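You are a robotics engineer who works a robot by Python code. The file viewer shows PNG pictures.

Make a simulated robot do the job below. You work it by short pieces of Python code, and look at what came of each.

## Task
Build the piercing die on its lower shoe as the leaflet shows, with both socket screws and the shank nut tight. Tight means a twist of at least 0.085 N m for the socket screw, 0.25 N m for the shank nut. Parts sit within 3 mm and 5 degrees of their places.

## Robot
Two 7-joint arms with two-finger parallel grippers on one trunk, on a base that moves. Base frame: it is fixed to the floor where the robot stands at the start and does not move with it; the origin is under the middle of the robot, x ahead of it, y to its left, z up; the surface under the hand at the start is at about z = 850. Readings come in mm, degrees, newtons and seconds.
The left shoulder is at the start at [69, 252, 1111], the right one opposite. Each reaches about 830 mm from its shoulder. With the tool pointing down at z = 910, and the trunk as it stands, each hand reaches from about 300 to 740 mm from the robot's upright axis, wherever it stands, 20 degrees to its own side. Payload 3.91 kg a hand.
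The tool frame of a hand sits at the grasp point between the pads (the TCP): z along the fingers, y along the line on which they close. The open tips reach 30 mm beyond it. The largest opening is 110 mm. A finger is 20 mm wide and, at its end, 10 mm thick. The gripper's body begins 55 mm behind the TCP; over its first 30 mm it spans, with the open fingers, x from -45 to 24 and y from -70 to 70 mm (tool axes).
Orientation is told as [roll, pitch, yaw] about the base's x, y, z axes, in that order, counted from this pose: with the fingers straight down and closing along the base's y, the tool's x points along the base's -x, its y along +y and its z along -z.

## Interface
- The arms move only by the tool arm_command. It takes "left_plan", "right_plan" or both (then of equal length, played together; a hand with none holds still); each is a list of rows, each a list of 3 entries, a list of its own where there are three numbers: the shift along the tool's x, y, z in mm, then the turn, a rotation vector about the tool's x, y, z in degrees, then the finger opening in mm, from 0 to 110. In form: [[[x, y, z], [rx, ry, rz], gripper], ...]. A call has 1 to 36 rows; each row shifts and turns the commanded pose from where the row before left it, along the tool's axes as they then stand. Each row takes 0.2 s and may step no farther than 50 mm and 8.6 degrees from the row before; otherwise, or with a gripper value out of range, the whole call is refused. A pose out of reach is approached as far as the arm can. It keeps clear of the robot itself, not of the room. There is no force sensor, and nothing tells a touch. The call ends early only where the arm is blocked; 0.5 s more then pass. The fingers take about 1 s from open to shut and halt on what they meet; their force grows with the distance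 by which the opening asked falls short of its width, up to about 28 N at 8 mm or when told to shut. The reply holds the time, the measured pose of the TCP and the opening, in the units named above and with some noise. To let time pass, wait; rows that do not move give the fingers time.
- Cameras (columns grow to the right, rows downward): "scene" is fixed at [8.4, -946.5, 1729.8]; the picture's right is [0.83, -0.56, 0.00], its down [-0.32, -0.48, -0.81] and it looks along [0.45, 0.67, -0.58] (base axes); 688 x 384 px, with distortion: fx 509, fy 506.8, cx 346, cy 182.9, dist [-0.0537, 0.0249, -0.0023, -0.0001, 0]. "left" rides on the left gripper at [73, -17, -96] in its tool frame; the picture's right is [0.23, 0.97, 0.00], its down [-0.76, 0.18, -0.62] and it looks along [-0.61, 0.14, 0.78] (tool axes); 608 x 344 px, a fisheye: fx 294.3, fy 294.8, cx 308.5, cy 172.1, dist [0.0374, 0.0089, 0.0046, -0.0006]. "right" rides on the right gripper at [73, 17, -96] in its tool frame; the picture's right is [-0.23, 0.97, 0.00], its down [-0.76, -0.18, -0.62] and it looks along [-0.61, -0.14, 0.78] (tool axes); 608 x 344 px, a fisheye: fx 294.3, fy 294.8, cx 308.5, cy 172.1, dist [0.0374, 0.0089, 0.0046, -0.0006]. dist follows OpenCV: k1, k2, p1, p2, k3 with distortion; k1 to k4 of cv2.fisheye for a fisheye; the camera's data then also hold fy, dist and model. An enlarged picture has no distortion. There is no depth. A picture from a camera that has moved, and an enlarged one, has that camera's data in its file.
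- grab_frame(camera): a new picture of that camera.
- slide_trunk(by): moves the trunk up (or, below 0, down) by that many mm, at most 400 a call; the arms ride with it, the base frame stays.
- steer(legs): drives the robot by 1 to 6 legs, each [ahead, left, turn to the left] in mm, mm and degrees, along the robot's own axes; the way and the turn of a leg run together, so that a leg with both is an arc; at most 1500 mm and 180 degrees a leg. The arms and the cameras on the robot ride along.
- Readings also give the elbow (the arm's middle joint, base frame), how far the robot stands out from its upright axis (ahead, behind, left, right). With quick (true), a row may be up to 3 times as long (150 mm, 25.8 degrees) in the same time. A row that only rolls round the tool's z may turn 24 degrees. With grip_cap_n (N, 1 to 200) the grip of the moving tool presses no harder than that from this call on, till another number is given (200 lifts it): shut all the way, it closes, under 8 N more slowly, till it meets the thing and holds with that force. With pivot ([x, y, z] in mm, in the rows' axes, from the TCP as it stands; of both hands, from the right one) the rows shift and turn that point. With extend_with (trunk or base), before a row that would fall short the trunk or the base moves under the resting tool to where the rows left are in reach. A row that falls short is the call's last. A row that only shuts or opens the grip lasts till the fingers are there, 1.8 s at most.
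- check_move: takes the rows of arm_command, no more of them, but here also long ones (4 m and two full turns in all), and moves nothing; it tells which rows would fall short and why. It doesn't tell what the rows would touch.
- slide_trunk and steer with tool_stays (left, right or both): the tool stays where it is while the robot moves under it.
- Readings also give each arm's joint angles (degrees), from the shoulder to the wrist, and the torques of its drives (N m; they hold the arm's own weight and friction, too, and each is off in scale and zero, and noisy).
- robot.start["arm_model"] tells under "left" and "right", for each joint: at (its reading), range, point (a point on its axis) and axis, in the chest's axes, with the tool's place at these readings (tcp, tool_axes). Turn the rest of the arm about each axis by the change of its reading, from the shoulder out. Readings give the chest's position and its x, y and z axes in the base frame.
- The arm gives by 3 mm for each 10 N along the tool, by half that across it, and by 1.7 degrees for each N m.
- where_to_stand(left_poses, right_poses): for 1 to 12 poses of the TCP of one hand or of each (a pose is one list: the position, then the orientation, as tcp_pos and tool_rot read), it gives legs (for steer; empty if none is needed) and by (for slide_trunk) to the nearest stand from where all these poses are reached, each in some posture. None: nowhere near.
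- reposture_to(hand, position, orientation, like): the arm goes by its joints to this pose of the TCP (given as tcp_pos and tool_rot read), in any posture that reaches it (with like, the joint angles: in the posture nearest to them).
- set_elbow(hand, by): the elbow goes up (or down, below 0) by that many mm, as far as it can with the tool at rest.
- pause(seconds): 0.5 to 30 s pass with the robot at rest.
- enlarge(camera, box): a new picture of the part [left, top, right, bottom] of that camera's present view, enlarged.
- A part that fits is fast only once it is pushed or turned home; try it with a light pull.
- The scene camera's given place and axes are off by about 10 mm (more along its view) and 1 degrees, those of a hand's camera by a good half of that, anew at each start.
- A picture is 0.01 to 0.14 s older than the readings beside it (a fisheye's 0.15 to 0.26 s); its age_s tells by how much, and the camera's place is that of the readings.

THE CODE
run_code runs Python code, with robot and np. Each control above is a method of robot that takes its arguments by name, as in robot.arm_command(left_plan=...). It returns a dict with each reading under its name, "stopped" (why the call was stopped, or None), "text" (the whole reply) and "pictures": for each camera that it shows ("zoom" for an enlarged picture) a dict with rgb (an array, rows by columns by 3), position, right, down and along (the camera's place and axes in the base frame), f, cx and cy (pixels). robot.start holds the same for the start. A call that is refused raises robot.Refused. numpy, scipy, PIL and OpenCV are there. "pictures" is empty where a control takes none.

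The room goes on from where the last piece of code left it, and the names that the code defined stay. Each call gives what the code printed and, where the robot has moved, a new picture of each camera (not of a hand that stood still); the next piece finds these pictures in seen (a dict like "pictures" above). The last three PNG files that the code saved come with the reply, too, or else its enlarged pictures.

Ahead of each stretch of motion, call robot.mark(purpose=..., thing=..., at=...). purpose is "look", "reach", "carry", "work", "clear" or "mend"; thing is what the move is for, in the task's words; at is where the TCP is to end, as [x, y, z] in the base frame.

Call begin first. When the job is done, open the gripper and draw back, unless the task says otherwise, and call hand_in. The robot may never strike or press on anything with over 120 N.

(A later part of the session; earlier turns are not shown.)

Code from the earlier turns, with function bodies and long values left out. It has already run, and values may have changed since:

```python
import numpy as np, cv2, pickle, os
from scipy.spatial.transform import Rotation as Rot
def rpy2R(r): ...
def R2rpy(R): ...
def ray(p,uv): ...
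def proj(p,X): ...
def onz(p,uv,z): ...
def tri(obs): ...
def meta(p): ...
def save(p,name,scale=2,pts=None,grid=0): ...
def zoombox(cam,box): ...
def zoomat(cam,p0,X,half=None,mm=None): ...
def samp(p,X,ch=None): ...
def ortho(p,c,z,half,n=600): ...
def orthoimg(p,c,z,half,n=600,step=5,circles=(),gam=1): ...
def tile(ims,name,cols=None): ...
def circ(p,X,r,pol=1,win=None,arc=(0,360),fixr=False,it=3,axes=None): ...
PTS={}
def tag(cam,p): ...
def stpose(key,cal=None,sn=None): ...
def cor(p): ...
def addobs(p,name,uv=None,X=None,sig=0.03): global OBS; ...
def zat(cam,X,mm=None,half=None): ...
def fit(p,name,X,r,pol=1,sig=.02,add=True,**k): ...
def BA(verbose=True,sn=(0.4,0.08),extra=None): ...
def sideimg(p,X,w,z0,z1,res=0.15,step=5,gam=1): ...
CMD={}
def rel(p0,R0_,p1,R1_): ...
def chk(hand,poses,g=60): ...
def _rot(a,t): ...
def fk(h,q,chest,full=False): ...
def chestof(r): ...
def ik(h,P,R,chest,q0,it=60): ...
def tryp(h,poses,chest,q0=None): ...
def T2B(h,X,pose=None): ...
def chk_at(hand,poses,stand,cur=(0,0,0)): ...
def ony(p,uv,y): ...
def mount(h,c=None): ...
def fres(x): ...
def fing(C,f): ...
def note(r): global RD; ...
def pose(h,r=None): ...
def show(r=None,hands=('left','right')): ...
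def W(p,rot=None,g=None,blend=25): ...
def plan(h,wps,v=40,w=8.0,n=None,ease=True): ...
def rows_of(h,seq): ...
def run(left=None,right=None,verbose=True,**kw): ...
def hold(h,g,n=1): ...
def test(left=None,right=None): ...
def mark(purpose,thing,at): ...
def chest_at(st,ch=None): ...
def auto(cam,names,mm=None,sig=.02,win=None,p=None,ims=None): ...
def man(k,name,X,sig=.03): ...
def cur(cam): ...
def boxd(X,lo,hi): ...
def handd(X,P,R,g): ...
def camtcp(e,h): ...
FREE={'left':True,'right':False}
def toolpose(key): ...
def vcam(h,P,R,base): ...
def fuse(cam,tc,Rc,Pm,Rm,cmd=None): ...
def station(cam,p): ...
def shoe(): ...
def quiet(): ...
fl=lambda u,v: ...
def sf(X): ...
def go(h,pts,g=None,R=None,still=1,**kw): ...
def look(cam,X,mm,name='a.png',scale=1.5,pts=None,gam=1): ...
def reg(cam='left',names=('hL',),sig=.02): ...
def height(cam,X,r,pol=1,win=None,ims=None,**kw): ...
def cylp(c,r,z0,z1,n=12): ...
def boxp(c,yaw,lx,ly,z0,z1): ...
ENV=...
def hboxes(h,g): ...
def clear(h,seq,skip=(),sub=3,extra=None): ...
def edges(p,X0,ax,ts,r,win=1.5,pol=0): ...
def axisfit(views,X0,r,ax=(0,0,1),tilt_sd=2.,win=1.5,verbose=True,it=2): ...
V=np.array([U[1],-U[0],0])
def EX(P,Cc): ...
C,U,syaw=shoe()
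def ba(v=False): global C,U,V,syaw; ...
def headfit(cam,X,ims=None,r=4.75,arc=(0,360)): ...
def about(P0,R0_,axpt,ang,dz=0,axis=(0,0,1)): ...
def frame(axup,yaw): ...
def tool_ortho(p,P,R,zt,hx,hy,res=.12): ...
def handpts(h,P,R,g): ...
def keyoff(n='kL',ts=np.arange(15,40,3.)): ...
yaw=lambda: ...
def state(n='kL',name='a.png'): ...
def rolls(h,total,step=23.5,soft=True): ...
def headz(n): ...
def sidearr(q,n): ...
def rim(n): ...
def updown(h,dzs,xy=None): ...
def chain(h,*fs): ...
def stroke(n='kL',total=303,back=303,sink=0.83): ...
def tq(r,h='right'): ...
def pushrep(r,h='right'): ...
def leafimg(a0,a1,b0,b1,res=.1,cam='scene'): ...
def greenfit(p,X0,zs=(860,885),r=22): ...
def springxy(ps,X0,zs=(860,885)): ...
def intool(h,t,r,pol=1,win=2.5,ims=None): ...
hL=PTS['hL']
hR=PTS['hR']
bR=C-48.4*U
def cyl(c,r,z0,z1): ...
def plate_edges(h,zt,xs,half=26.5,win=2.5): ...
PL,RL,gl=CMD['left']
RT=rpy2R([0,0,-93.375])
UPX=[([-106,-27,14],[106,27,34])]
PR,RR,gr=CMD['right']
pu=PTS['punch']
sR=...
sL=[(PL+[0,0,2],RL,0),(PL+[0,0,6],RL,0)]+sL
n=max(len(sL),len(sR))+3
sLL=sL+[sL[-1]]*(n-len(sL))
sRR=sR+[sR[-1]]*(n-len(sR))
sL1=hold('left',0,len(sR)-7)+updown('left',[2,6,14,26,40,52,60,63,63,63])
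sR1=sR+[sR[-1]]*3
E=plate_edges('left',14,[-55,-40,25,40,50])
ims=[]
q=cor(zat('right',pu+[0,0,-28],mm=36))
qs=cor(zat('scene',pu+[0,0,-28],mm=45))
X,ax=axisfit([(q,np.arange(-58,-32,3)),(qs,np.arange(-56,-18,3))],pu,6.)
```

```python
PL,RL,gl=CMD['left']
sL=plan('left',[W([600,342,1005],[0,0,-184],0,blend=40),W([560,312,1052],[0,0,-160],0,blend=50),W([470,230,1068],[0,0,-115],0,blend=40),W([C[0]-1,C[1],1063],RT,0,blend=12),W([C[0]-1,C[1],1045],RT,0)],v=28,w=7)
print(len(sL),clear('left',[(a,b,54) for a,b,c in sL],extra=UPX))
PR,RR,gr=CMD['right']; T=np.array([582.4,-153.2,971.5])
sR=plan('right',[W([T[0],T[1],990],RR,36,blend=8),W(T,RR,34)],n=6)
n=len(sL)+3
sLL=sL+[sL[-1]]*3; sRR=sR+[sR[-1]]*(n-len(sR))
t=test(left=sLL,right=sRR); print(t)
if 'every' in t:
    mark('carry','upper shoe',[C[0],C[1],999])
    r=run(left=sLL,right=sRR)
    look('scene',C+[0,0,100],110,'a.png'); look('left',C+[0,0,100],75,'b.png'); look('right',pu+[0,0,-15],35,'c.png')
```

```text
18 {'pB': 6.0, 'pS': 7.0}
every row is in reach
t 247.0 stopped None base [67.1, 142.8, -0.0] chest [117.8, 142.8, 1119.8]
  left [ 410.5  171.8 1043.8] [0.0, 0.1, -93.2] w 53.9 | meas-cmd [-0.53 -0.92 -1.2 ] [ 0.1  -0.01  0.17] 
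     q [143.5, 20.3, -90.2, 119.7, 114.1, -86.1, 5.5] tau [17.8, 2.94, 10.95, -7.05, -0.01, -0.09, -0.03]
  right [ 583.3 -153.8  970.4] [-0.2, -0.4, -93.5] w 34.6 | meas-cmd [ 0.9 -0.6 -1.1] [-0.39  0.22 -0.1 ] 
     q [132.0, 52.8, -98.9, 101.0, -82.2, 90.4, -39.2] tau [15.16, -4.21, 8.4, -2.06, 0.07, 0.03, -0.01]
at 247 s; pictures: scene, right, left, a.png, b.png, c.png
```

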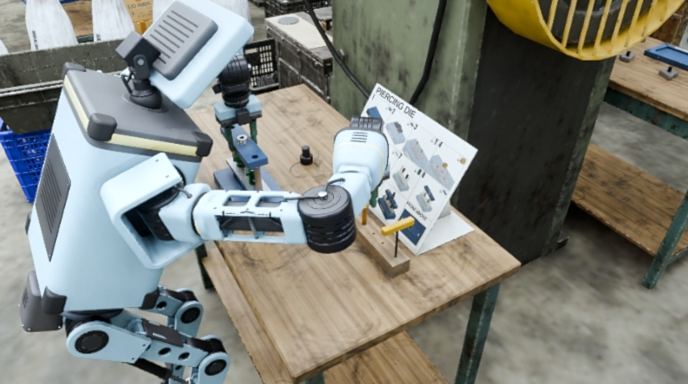

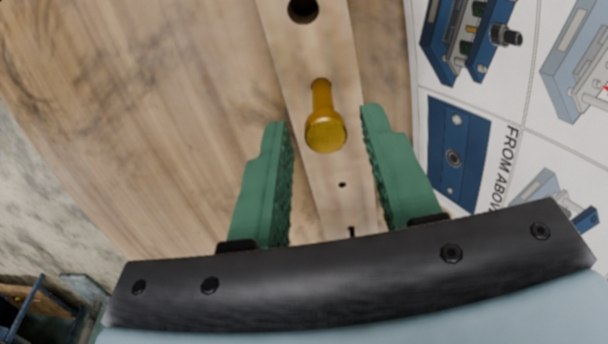

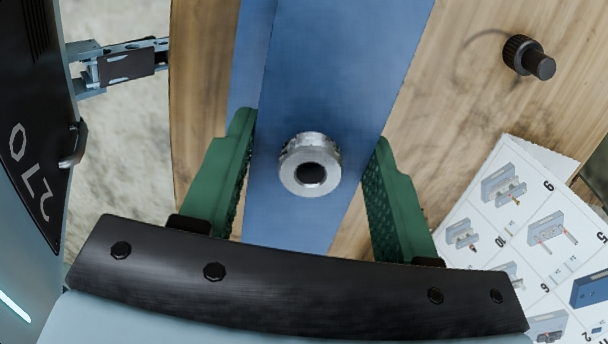

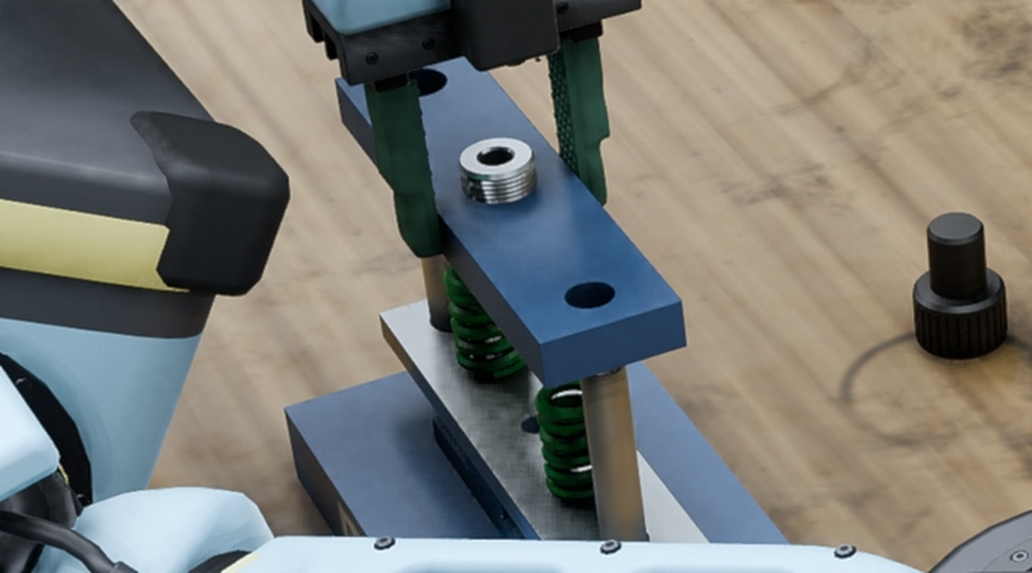

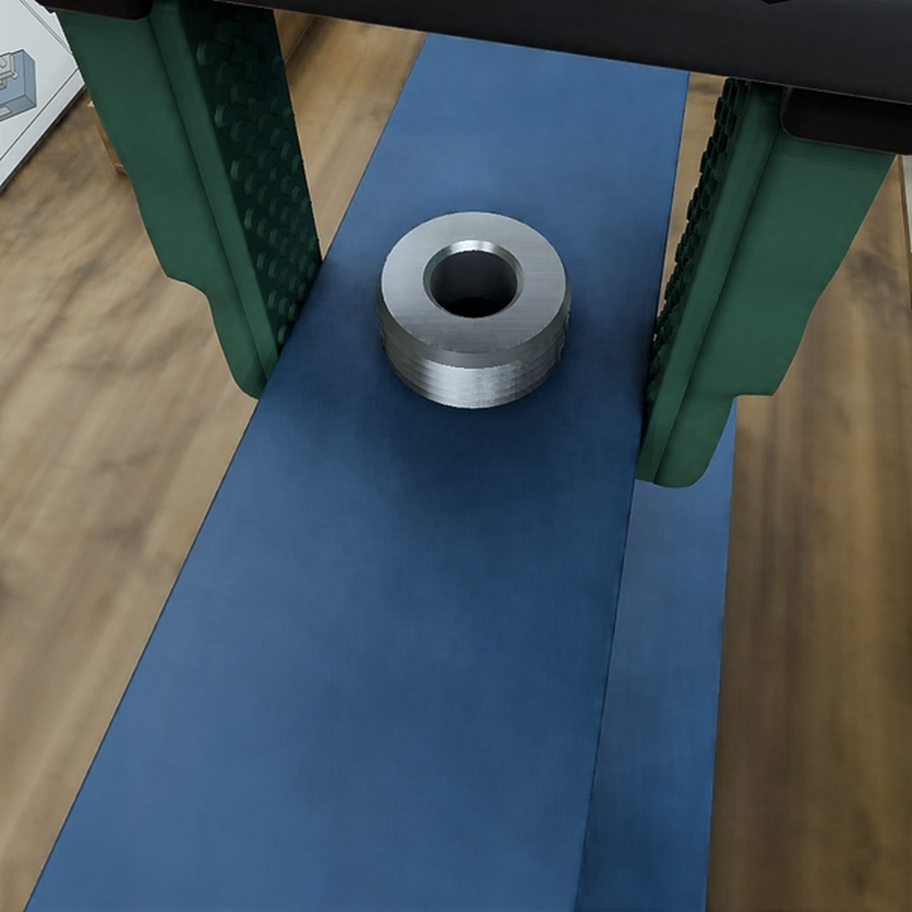

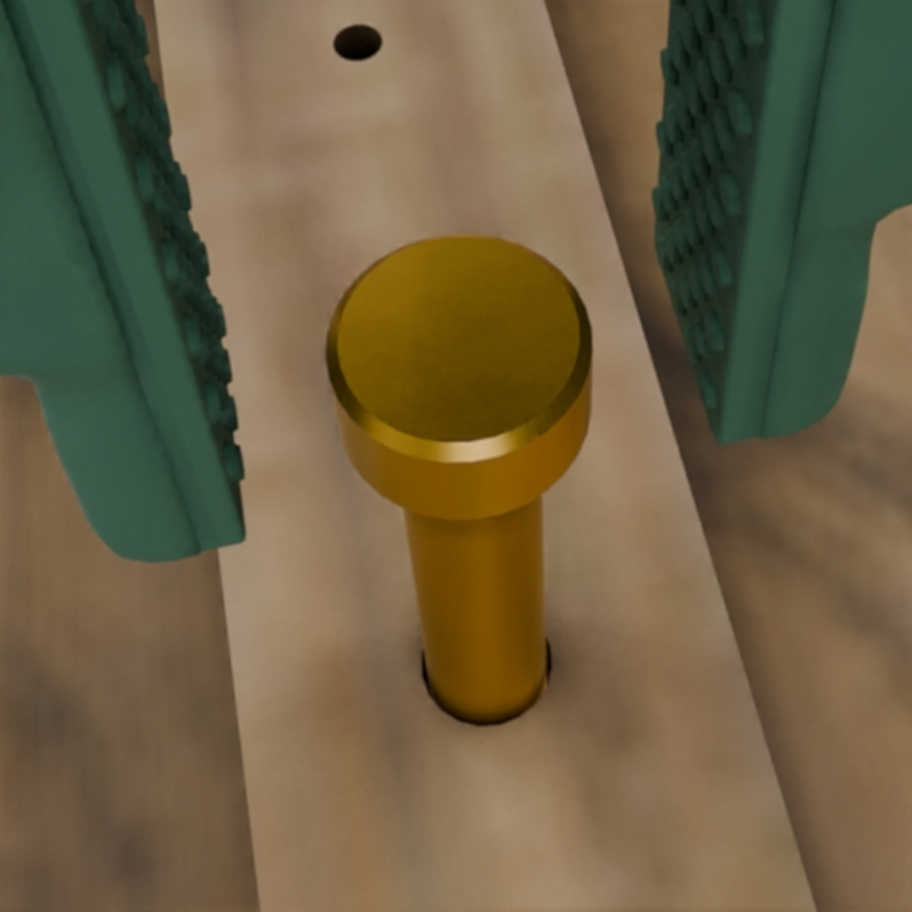

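```python
FREE['left']=False
ims=[]
print('boss in tool',intool('left',(0,0,1.),12.9,0,win=1))
p0=tag('left',robot.grab_frame(camera='left')['pictures']['left']); P,R=toolpose(p0['key']); print('tool est',sf(P),R2rpy(R))
o=None
for nm,t,r0,pol in (('small',(-88,0,14),9,1),('boss',(0,0,1),12.9,-1),('big',(88,0,14),11.3,1)):
    X0=P+R@np.array(t,float); q=cor(zat('scene',X0,mm=25))
    X,rr,e=circ(q,X0,r0,pol,win=2.5,**({'arc':(180,360)} if nm=='big' else {})); o=q['position']; d=(X-o)/(X-o)[2]
    print(nm,sf(X),'vs est',sf(X)-sf(X0),'d %.2f e %.2f'%(2*rr,e),'per z',(d@V).round(2),(d@U).round(2)); ims.append(orthoimg(q,X,X[2],16,n=300,circles=[(X[0],X[1],rr)]))
for cam in ('scene','left'):
    q=cor(zat(cam,PTS['nut'],mm=25)); X,rr,e=circ(q,PTS['nut'],11.1,-1,win=2); o=q['position']; d=(X-o)/(X-o)[2]; print(cam,'nut',X,2*rr,e,d); ims.append(orthoimg(q,X,X[2],16,n=300,circles=[(X[0],X[1],rr)]))
q=cor(zat('scene',np.r_[hR[:2],1010],mm=40)); ims.append(sideimg(q,hR,25,985,1035,res=50/300))
tile(ims,'a.png',cols=3)
X=C-70*V+20*U; q=cor(zat('left',X,mm=60)); tile([orthoimg(q,X,885,50,n=700,circles=[(*(C-v*V+u*U)[:2],.7) for v in (70,) for u in (-20,0,20,40,60)])],'b.png'); print(sf(ENV['shoe'][0]),(ENV['shoe']-C)@V)
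```

```text
boss in tool (array([-0.  , -0.18,  1.  ]), np.float64(25.779948882831675), np.float64(0.013082607000687752))
tool est [ -1.75  -0.6  158.89] [ -0.01   0.13 -93.2 ]
small [ -0.87 -87.7  144.68] vs est [0.6  0.87 0.  ] d 17.72 e 0.08 per z -0.49 -1.5
boss [ -1.51  -0.95 157.89] vs est [ 0.25 -0.35  0.  ] d 26.13 e 0.07 per z -0.5 -1.66
big [ -2.51  89.31 145.09] vs est [-0.48  1.88  0.  ] d 25.53 e 0.20 per z -0.49 -1.75
scene nut [631.53 230.01 904.  ] 23.97125964834296 0.22771167382112267 [-0.76 -1.42  1.  ]
left nut [631.28 229.67 904.  ] 25.2454859050452 0.06568978296993766 [-1.    0.09  1.  ]
[ -70.65 -115.04   -0.15] [-70.65 -70.65 -70.65 ...  69.21  69.21  69.21]
at 247 s; pictures: a.png, b.png
```

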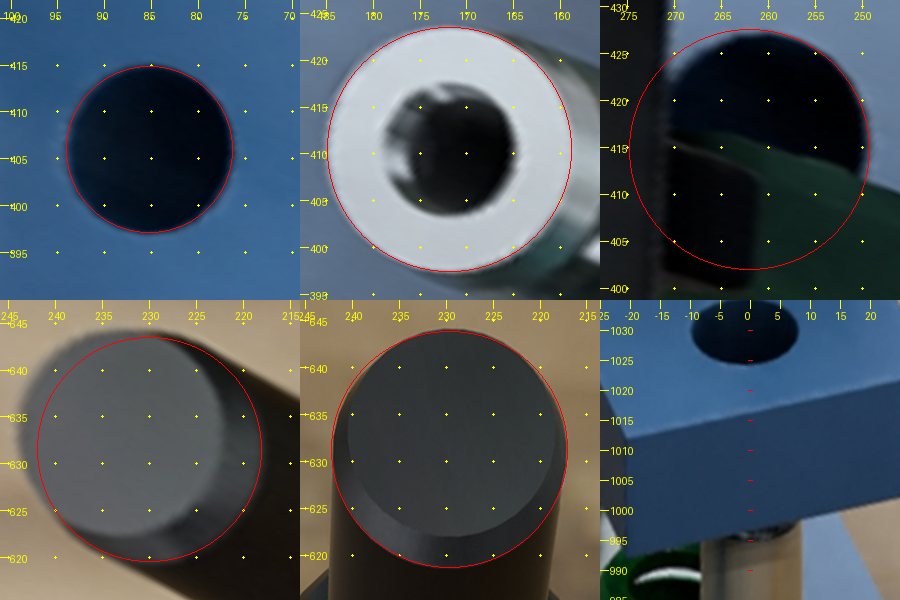

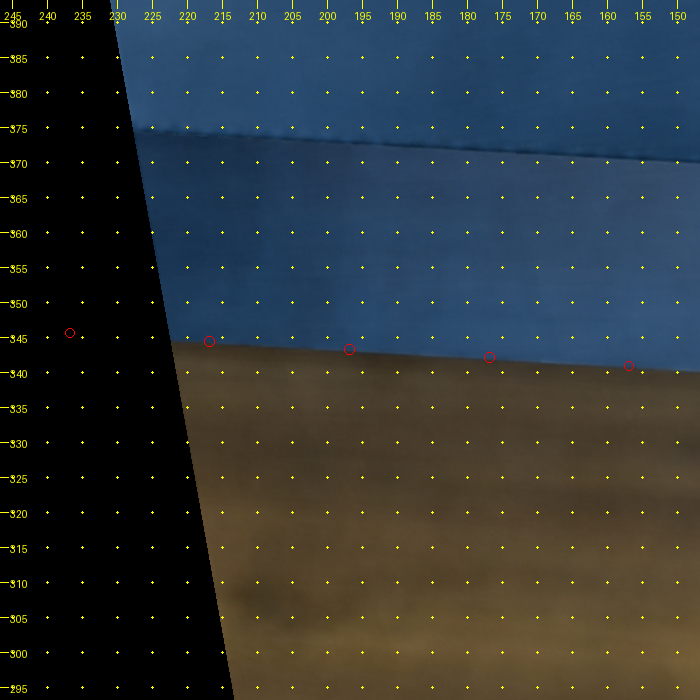

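```python
PTS['nut']=np.array([631.5,230.,905.6])
P,R,g=CMD['left']; Rn=Rot.from_euler('z',-.15,degrees=True).as_matrix()@R; Pn=P+1.3*V
FREE['right']=False
sL=[(Pn+[0,0,d],Rn,g) for d in (-1.5,-4,-6.5,-9,-11.5,-14,-16,-16,-16)]
sR=hold('right',26,1)+hold('right',20,1)+hold('right',14,1)+hold('right',0,len(sL)-3)
r=run(left=sL,right=sR); pushrep(r,'left')
print('boss in tool',intool('left',(0,0,1.),12.9,0,win=1))
look('scene',C+[0,0,100],110,'a.png'); look('right',pu+[0,0,-15],35,'c.png')
```

```text
t 248.9 stopped None base [67.1, 142.8, -0.0] chest [118.2, 142.4, 1120.5]
  left [ 412.4  172.  1030.3] [0.0, -0.5, -93.2] w 53.9 | meas-cmd [ 0.07 -0.64  1.3 ] [-0.5   0.03  0.32] 
     q [141.9, 20.3, -91.5, 120.6, 111.7, -84.5, 5.9] tau [18.48, 2.92, 11.25, -6.61, -0.1, 0.12, 0.01]
  right [ 583.3 -153.8  970.1] [0.0, -0.1, -93.6] w 18.9 | meas-cmd [ 0.9 -0.6 -1.4] [-0.1   0.01 -0.2 ] 
     q [131.8, 53.1, -98.8, 101.1, -82.2, 90.0, -39.2] tau [15.41, -4.16, 8.61, -1.51, 0.24, 0.0, 0.04]
t 248.9 cmd z 1029.0 meas-cmd [ 0.07 -0.64  1.3 ] tau [18.48, 2.92, 11.25, -6.61] w 53.9
boss in tool (array([-0.01, -0.18,  1.  ]), np.float64(25.774588563308278), np.float64(0.013121174110314548))
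at 249 s; pictures: scene, right, left, a.png, c.png
```

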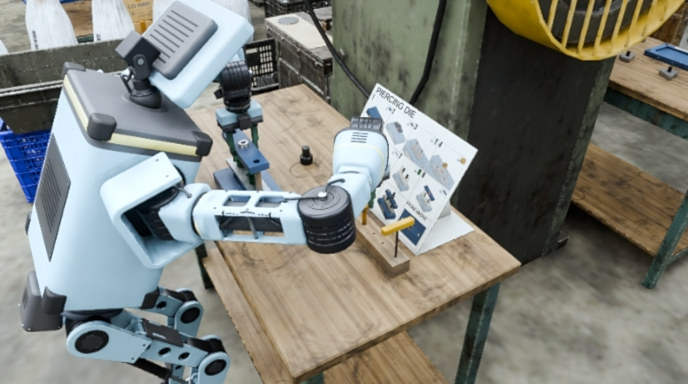

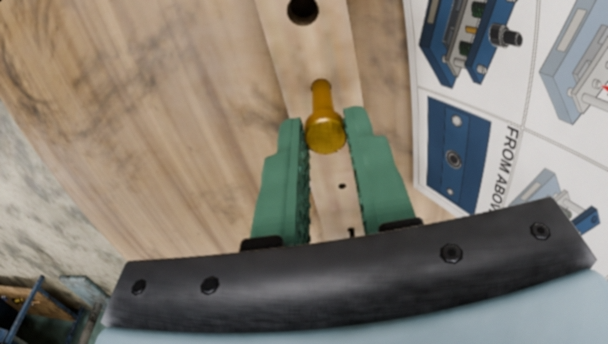

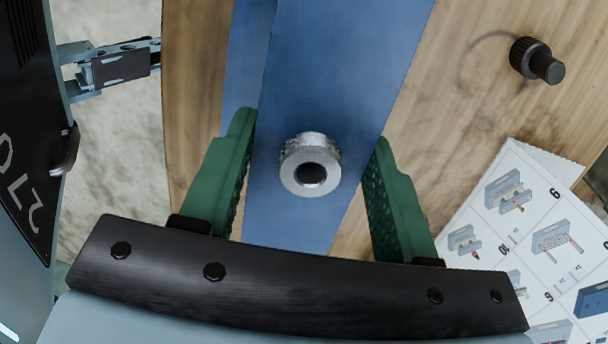

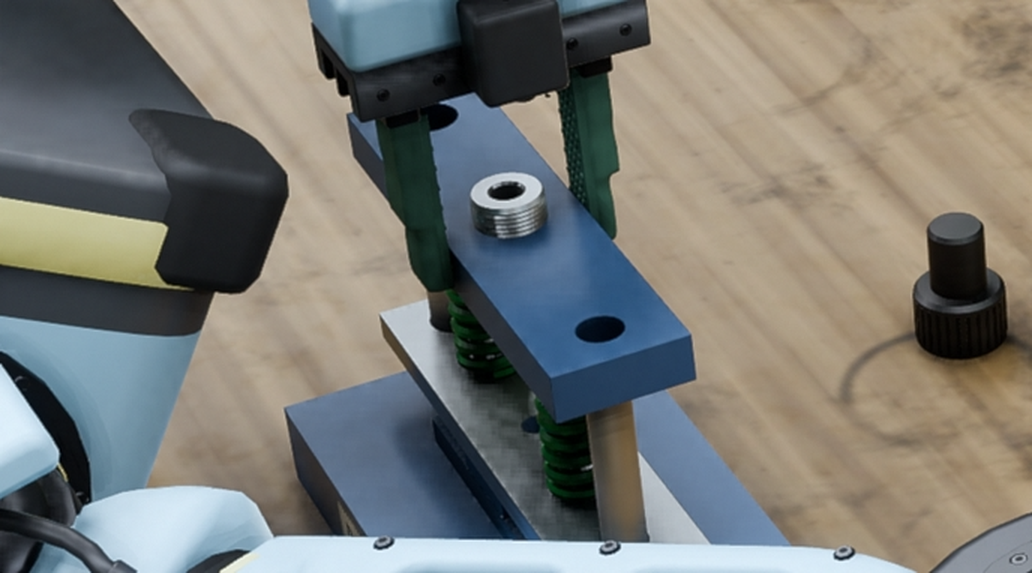

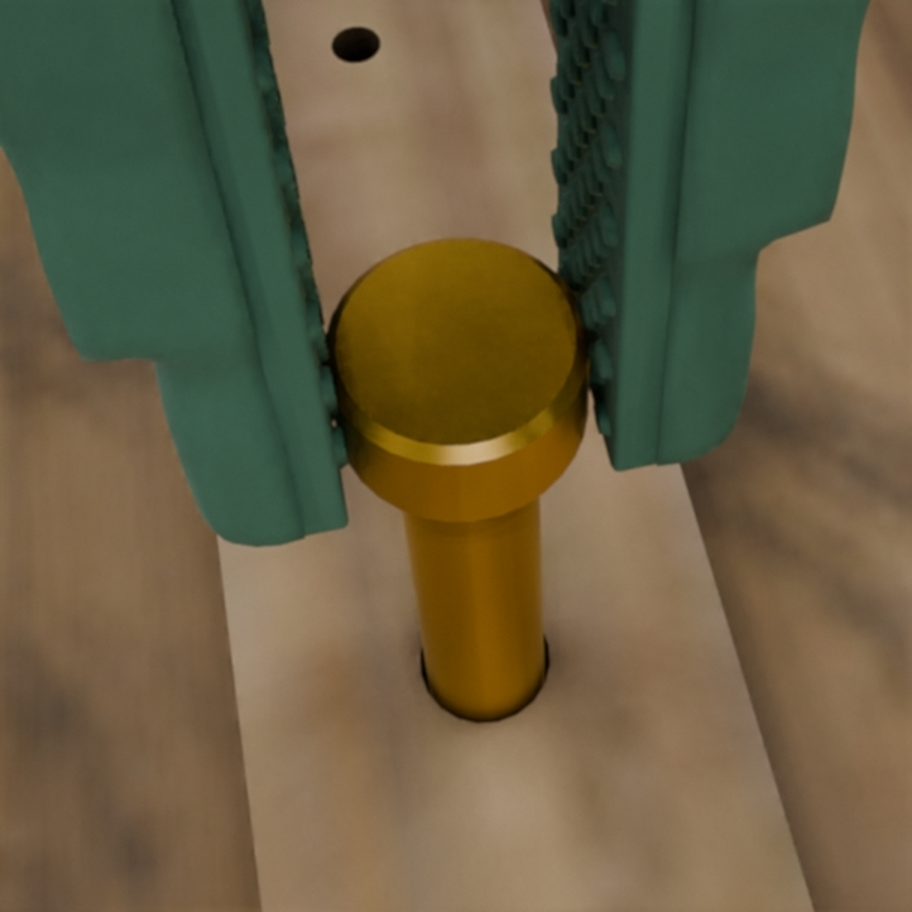

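```python
r=run(left=updown('left',[-2,-6,-11,-16,-21,-25,-28,-30,-31,-31,-31])); pushrep(r,'left')
print('boss in tool',intool('left',(0,0,1.),12.9,0,win=1))
look('scene',C+[0,0,90],100,'a.png')
```

```text
t 251.2 stopped None base [67.1, 142.8, -0.0] chest [118.0, 142.6, 1120.9]
  left [ 412.4  171.3 1000.3] [0.0, -0.1, -93.3] w 53.9 | meas-cmd [ 0.07 -1.34  2.3 ] [-0.1   0.01  0.22] 
     q [139.4, 19.9, -94.5, 122.1, 107.7, -82.1, 7.2] tau [17.75, 1.72, 11.22, -5.87, -0.19, 0.5, 0.02]
t 251.2 cmd z 998.0 meas-cmd [ 0.07 -1.34  2.3 ] tau [17.75, 1.72, 11.22, -5.87] w 53.9
boss in tool (array([-0.01, -0.18,  1.  ]), np.float64(25.76778120891524), np.float64(0.013813931583340988))
at 251 s; pictures: scene, left, a.png
```

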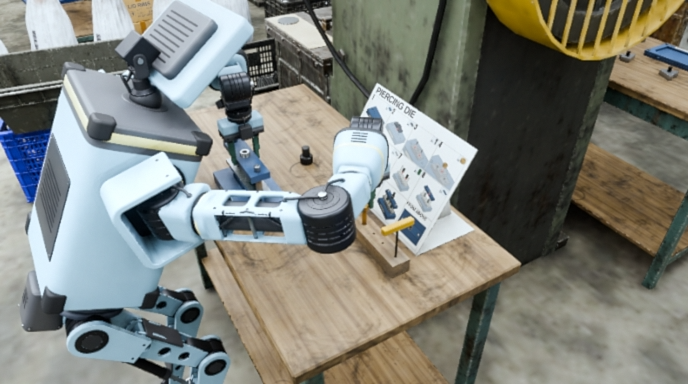

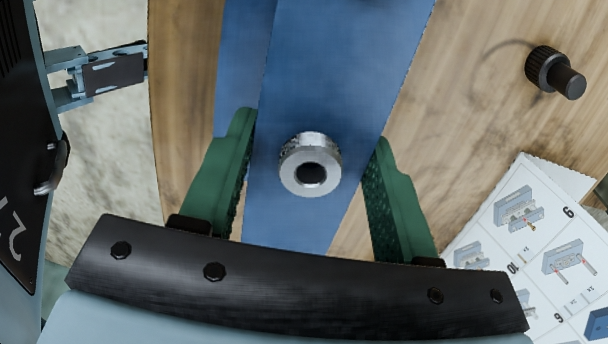

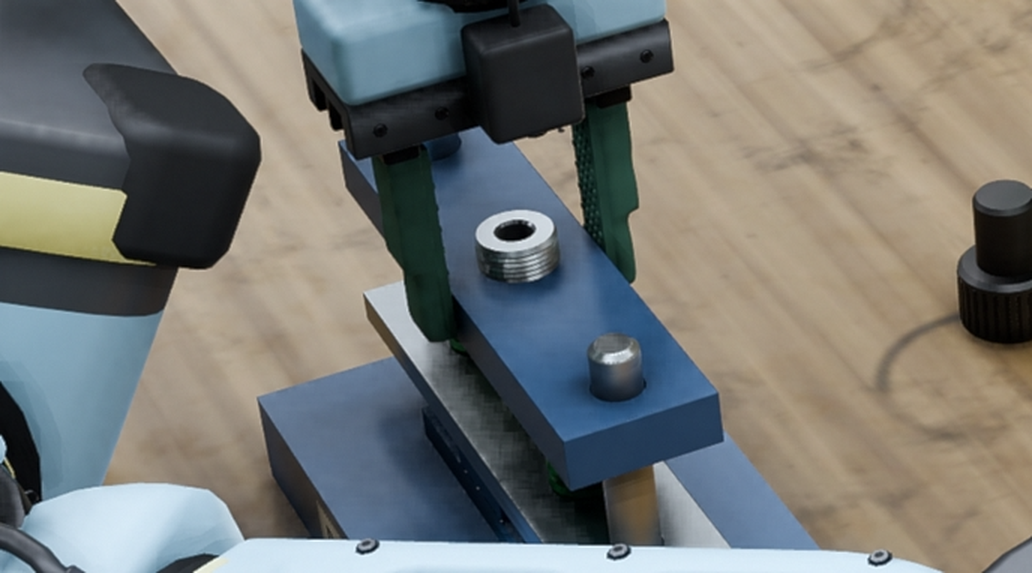

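```python
def bossz(z0=998):
    q=cor(zat('scene',np.r_[C[:2],z0],mm=25)); X,rr,e=circ(q,np.r_[C[:2],z0],12.9,-1,win=3); o=q['position']; d=X-o; t=((C-o)[:2]@d[:2])/(d[:2]@d[:2]); Z=o+d*t; return Z[2],Z[:2]-C[:2],2*rr,e
print(bossz())
r=run(left=updown('left',[-1.5,-3,-4,-4,-4])); pushrep(r,'left')
print(bossz(996))
print('boss in tool',intool('left',(0,0,1.),12.9,0,win=1))
```

```text
(np.float64(997.2621331532788), array([ 0.63, -0.23]), np.float64(26.10863191639451), np.float64(0.056120914032629976))
t 252.3 stopped None base [67.1, 142.8, -0.0] chest [118.1, 142.1, 1121.2]
  left [ 412.4  171.3 1000.3] [0.0, -0.1, -93.3] w 53.9 | meas-cmd [ 0.07 -1.34  6.3 ] [-0.1   0.01  0.22] 
     q [139.5, 19.8, -94.7, 122.0, 107.8, -81.9, 7.1] tau [14.64, 0.52, 7.94, -4.46, -0.22, 0.75, 0.04]
t 252.3 cmd z 994.0 meas-cmd [ 0.07 -1.34  6.3 ] tau [14.64, 0.52, 7.94, -4.46] w 53.9
(np.float64(997.2320355795473), array([ 0.64, -0.24]), np.float64(26.221096738464382), np.float64(0.054246736816996766))
boss in tool (array([-0.02, -0.17,  1.  ]), np.float64(25.757647453227396), np.float64(0.017558073078148162))
at 252 s; pictures: scene, 938_zoom.png, 940_zoom.png, 943_zoom.png
```

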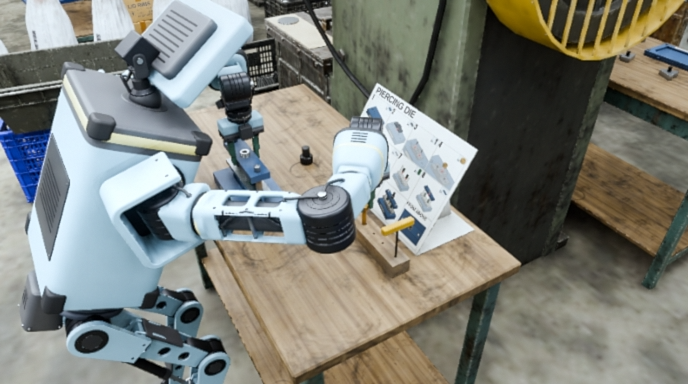

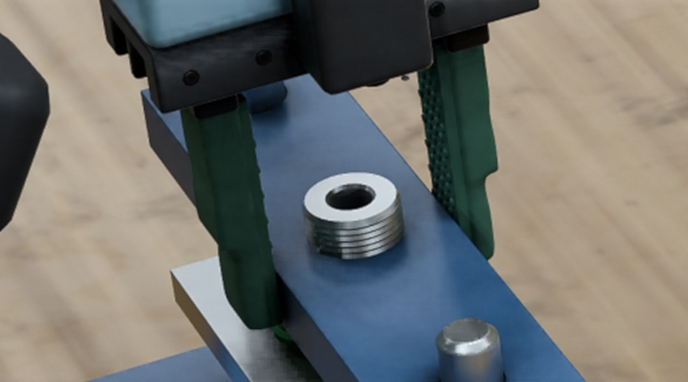

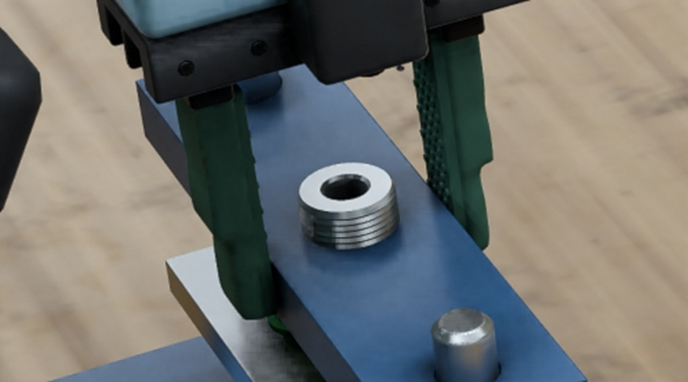

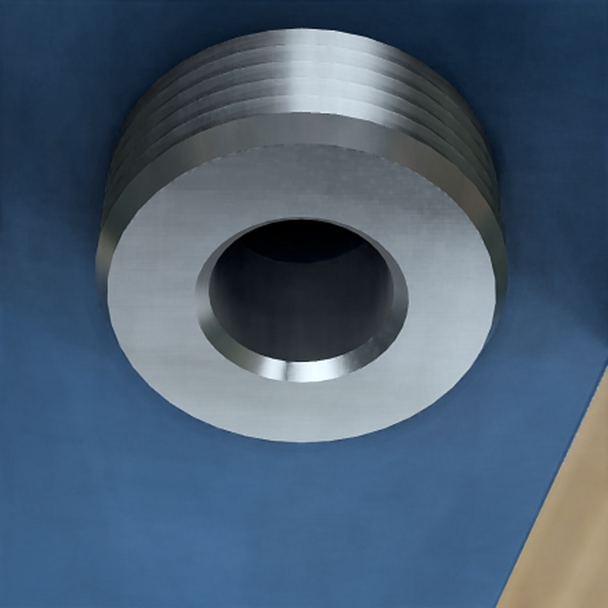

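```python
def boxpts(c,ax,ay,hx,hy,z0,z1,st=4):
    return np.array([c*[1,1,0]+ax*a+ay*b+[0,0,z] for a in np.linspace(-hx,hx,int(2*hx/st)+1) for b in np.linspace(-hy,hy,int(2*hy/st)+1) for z in (z0,z1)])
ENV['upper']=boxpts(C,U,V,106,27,965,985); ENV['boss']=cyl(C,14,985,998); ENV.pop('punch',None)
N=PTS['nut']; ENV['nut']=np.r_[cyl(N,20.5,850,873),cyl(N,12.6,873,906)]
PL,RL,gl=CMD['left']
rel=[(PL+[0,0,2],RL,58),(PL+[0,0,4.5],RL,72)]
sL=chain('left',lambda:rel,lambda:plan('left',[W([PL[0],PL[1],1058],RL,72,blend=18),W([530,205,1058],[0,0,-55],68,blend=50),W([N[0]-4,N[1],1020],[0,0,-24],64,blend=35),W([N[0],N[1],955],[0,0,-20],62)],v=36,w=8))
print(len(sL),clear('left',sL))
sR=updown('right',[1.5,4,8,14,21,29,38,50,64,78,88,93,95])
sLL=sL[2:]+[sL[-1]]*3; sRR=hold('right',0,len(sLL)-3-len(sR))+sR+[sR[-1]]*3 if len(sLL)-3>=len(sR) else None
if sRR is None: sRR=sR+[sR[-1]]*3; sLL=sLL+[sLL[-1]]*(len(sRR)-len(sLL))
print(len(sLL),len(sRR))
mark('clear','upper shoe',rel[-1][0]); r=run(left=rel,verbose=False); print(r['left_grip_width'],bossz())
t=test(left=sLL,right=sRR); print(t)
if 'every' in t:
    mark('reach','shank nut',[N[0],N[1],884.5])
    r=run(left=sLL,right=sRR); FREE['left']=FREE['right']=True
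    Pr=CMD['right'][0]
    look('scene',C+[0,0,70],110,'a.png'); look('scene',Pr+[0,0,-70],75,'b.png'); look('right',Pr+[0,0,-60],40,'c.png')
```

```text
16 {'upper': 0.0, 'boss': 0.0, 'sprL': 25.6, 'sprR': 25.6, 'nut': 26.5}
17 17
Traceback (most recent call last):
  File "code134", line 13, in <module>
    mark('clear','upper shoe',rel[-1][0]); r=run(left=rel,verbose=False); print(r['left_grip_width'],bossz())
                                             ~~~^^^^^^^^^^^^^^^^^^^^^^^^
TypeError: 'list' object is not callable
at 252 s; pictures: none, as the robot has not moved
```

```python
import dis
opn=rel
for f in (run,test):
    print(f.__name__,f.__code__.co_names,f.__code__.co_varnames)
dis.dis(run)
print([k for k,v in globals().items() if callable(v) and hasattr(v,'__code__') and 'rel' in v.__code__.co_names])
```

```text
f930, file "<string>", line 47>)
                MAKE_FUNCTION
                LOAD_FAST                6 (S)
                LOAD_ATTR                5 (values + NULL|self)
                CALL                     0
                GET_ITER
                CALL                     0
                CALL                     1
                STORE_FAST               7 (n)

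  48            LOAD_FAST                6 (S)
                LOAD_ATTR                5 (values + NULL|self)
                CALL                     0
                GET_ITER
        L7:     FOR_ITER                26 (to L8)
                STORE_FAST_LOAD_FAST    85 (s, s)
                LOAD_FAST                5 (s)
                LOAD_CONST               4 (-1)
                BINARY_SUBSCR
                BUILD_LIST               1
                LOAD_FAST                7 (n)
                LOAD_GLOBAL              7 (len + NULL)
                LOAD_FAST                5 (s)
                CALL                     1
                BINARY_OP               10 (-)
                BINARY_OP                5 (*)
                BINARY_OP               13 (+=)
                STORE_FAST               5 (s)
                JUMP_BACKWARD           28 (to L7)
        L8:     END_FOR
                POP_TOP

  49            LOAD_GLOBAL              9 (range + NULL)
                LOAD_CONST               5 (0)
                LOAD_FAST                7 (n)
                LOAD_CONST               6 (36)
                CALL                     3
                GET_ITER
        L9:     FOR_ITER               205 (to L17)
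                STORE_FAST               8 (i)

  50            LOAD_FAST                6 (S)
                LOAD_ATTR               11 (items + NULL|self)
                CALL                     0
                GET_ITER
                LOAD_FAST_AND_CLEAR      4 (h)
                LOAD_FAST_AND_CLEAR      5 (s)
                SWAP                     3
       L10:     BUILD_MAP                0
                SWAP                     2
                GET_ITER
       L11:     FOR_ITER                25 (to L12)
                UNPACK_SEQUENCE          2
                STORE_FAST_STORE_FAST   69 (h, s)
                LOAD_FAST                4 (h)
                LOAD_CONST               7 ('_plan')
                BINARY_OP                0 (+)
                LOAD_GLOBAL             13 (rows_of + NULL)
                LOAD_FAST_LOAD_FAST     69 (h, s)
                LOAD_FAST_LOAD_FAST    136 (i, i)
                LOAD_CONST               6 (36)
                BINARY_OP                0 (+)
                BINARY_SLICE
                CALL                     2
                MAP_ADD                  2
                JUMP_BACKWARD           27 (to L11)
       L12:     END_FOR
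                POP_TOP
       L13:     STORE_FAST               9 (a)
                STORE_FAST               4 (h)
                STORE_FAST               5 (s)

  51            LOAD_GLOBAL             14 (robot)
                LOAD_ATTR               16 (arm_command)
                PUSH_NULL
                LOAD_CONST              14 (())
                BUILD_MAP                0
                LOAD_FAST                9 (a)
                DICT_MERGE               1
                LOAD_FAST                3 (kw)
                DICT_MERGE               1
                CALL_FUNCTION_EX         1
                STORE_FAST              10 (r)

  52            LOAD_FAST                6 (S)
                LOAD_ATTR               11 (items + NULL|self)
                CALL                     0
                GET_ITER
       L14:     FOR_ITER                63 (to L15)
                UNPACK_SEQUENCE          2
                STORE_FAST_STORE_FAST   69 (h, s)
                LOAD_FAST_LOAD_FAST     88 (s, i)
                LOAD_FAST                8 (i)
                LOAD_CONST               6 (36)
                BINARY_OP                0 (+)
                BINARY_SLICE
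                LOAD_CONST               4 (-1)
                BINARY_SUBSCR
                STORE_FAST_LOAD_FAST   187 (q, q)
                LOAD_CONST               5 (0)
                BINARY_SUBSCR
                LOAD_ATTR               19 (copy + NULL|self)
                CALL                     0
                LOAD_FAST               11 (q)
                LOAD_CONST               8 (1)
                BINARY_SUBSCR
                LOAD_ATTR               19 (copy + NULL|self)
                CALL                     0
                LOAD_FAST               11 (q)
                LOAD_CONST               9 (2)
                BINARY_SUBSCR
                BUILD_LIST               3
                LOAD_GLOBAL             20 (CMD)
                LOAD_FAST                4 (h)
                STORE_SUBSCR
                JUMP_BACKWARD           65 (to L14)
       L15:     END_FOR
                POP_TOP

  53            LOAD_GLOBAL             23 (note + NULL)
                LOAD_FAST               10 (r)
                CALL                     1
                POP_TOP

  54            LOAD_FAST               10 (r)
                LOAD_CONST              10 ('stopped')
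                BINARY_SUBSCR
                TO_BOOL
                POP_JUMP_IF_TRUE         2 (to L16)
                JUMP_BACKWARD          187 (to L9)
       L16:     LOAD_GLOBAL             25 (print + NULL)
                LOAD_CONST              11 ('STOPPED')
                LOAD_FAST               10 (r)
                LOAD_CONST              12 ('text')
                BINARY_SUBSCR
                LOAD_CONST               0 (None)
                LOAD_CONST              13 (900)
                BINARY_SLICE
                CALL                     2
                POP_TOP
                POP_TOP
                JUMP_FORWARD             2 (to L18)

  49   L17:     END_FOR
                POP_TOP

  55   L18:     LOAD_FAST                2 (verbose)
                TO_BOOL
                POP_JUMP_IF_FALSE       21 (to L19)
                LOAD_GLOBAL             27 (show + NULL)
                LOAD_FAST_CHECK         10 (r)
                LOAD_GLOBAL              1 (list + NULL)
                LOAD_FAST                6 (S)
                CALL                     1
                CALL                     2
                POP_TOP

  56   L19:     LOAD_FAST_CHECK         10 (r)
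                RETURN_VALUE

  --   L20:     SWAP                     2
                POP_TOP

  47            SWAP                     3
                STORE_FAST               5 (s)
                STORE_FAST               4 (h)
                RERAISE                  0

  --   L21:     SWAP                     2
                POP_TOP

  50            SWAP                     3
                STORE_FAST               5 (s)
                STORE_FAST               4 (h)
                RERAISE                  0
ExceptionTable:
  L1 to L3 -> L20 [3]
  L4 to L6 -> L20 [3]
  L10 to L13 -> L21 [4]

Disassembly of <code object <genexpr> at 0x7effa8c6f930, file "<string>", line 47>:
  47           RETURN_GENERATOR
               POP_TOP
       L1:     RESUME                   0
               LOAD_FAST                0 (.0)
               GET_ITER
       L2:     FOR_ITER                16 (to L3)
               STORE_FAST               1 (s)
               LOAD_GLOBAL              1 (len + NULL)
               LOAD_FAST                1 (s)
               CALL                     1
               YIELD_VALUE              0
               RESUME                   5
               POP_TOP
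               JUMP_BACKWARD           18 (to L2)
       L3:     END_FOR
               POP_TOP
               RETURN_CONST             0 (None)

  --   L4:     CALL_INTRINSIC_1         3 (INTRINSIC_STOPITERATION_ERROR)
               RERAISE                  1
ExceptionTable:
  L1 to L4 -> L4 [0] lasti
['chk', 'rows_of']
at 252 s; pictures: none, as the robot has not moved
```

```python
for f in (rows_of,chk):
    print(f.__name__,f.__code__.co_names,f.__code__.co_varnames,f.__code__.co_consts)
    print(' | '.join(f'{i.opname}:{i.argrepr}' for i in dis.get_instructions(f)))
```

```text
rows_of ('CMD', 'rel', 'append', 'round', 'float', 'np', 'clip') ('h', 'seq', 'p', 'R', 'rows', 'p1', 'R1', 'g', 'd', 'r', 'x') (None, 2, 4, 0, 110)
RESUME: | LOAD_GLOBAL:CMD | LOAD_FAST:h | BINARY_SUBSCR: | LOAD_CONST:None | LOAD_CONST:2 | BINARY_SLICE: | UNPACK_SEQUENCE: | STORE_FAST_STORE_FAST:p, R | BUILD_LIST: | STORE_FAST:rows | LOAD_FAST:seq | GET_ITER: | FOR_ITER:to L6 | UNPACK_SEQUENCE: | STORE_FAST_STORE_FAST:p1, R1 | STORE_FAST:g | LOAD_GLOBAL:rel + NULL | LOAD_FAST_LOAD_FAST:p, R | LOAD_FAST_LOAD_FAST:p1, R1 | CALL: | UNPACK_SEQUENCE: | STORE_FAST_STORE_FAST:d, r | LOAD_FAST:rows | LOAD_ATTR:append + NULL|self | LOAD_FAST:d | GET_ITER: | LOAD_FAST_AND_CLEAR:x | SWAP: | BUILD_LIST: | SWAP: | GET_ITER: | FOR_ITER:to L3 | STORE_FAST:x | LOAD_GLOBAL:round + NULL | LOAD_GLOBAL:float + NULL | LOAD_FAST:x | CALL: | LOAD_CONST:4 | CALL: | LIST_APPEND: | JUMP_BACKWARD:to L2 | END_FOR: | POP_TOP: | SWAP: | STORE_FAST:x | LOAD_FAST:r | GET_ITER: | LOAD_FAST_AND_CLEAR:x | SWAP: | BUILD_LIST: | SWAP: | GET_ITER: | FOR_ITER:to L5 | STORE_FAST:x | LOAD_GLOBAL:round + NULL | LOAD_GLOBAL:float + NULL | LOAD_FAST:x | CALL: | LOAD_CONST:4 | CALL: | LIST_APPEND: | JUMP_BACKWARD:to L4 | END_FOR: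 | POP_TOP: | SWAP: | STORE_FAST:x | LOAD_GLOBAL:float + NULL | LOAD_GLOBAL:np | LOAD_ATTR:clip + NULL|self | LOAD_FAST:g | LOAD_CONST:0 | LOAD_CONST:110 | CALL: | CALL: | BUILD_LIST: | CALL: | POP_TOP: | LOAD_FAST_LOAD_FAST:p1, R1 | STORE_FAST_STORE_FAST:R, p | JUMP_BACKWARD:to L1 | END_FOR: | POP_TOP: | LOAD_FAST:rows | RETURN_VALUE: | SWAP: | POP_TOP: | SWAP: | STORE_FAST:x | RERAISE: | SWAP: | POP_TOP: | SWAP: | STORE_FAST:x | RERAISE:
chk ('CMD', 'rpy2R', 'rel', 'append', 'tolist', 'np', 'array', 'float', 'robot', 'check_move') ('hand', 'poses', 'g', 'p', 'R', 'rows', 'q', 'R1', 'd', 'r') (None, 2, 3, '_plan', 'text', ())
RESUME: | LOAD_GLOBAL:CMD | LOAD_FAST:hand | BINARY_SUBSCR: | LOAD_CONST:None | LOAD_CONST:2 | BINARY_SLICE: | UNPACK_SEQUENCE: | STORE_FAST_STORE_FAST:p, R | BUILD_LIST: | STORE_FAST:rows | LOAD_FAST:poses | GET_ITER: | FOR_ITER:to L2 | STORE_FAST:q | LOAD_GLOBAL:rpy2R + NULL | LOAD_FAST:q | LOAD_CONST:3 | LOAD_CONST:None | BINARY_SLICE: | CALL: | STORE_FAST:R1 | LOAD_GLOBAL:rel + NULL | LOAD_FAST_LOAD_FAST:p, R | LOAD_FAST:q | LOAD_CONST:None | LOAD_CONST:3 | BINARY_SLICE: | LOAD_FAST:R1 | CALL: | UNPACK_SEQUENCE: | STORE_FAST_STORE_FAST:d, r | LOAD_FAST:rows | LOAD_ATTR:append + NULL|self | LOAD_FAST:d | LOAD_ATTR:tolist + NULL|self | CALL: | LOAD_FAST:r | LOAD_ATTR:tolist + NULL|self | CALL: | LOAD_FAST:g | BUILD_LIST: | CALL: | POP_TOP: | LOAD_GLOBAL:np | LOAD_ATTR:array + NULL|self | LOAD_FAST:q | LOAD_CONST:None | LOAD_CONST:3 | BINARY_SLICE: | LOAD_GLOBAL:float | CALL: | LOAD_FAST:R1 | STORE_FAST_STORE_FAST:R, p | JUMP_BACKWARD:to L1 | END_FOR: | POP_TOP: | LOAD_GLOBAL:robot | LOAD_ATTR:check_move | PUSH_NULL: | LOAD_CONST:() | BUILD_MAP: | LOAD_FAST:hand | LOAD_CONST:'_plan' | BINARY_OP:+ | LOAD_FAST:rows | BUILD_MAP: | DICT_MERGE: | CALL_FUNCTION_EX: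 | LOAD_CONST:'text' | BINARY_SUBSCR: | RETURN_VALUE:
at 252 s; pictures: none, as the robot has not moved
```

```python
def rel(p,R,p1,R1):
    return R.T@(np.array(p1,float)-p), np.degrees(Rot.from_matrix(R.T@R1).as_rotvec())
print(rows_of('left',opn), rows_of('right',sR)[:2], CMD['left'][0],CMD['right'][0])
assert abs(rows_of('left',opn)[0][0][2]+2)<.05
keep=list(CMD['left']); CMD['left']=list(opn[-1]); print(clear('left',sLL)); t=test(left=sLL,right=sRR); CMD['left']=keep; print(t)
if 'every' in t:
    mark('clear','upper shoe',opn[-1][0]); r=run(left=opn,verbose=False); print(r['left_grip_width'])
    mark('reach','shank nut',[N[0],N[1],884.5])
    r=run(left=sLL,right=sRR); FREE['left']=FREE['right']=True
    Pr=CMD['right'][0]; print(bossz())
    look('scene',C+[0,0,70],110,'a.png'); look('scene',Pr+[0,0,-70],75,'b.png'); look('right',Pr+[0,0,-60],40,'c.png')
```

```text
[[[0.0, 0.0, -2.0], [0.0, 0.0, 0.0], 58.0], [[0.0, 0.0, -2.5], [0.0, 0.0, 0.0], 72.0]] [[[0.0, 0.0, -1.5], [0.0, 0.0, 0.0], 0.0], [[0.0, 0.0, -2.5], [0.0, 0.0, 0.0], 0.0]] [412.33 172.64 994.  ] [ 582.4 -153.2  971.5]
{'upper': 8.7, 'boss': 21.3, 'nut': 26.5, 'sprL': 39.4, 'sprR': 39.5}
every row is in reach
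72.0
t 258.2 stopped None base [67.1, 142.8, -0.0] chest [118.1, 141.7, 1121.2]
  left [633.5 228.8 954.9] [-0.1, 0.0, -19.9] w 63.1 | meas-cmd [ 2.  -1.2 -0.1] [-0.09  0.03  0.1 ] 
     q [134.6, 19.2, -108.3, 81.8, 106.8, -79.5, 39.0] tau [18.98, 0.86, 6.72, -3.74, -0.03, -0.07, -0.01]
  right [ 583.7 -154.  1065.2] [0.0, -0.1, -93.6] w 18.9 | meas-cmd [ 1.3 -0.8 -1.3] [-0.1   0.01 -0.2 ] 
     q [140.4, 50.6, -95.4, 95.8, -75.2, 99.9, -40.7] tau [15.87, -5.99, 8.6, -2.52, 0.04, -0.08, -0.01]
(np.float64(997.1824720179036), array([ 0.66, -0.24]), np.float64(26.026702435885007), np.float64(0.06992702801366324))
at 258 s; pictures: scene, right, left, a.png, b.png, c.png
```

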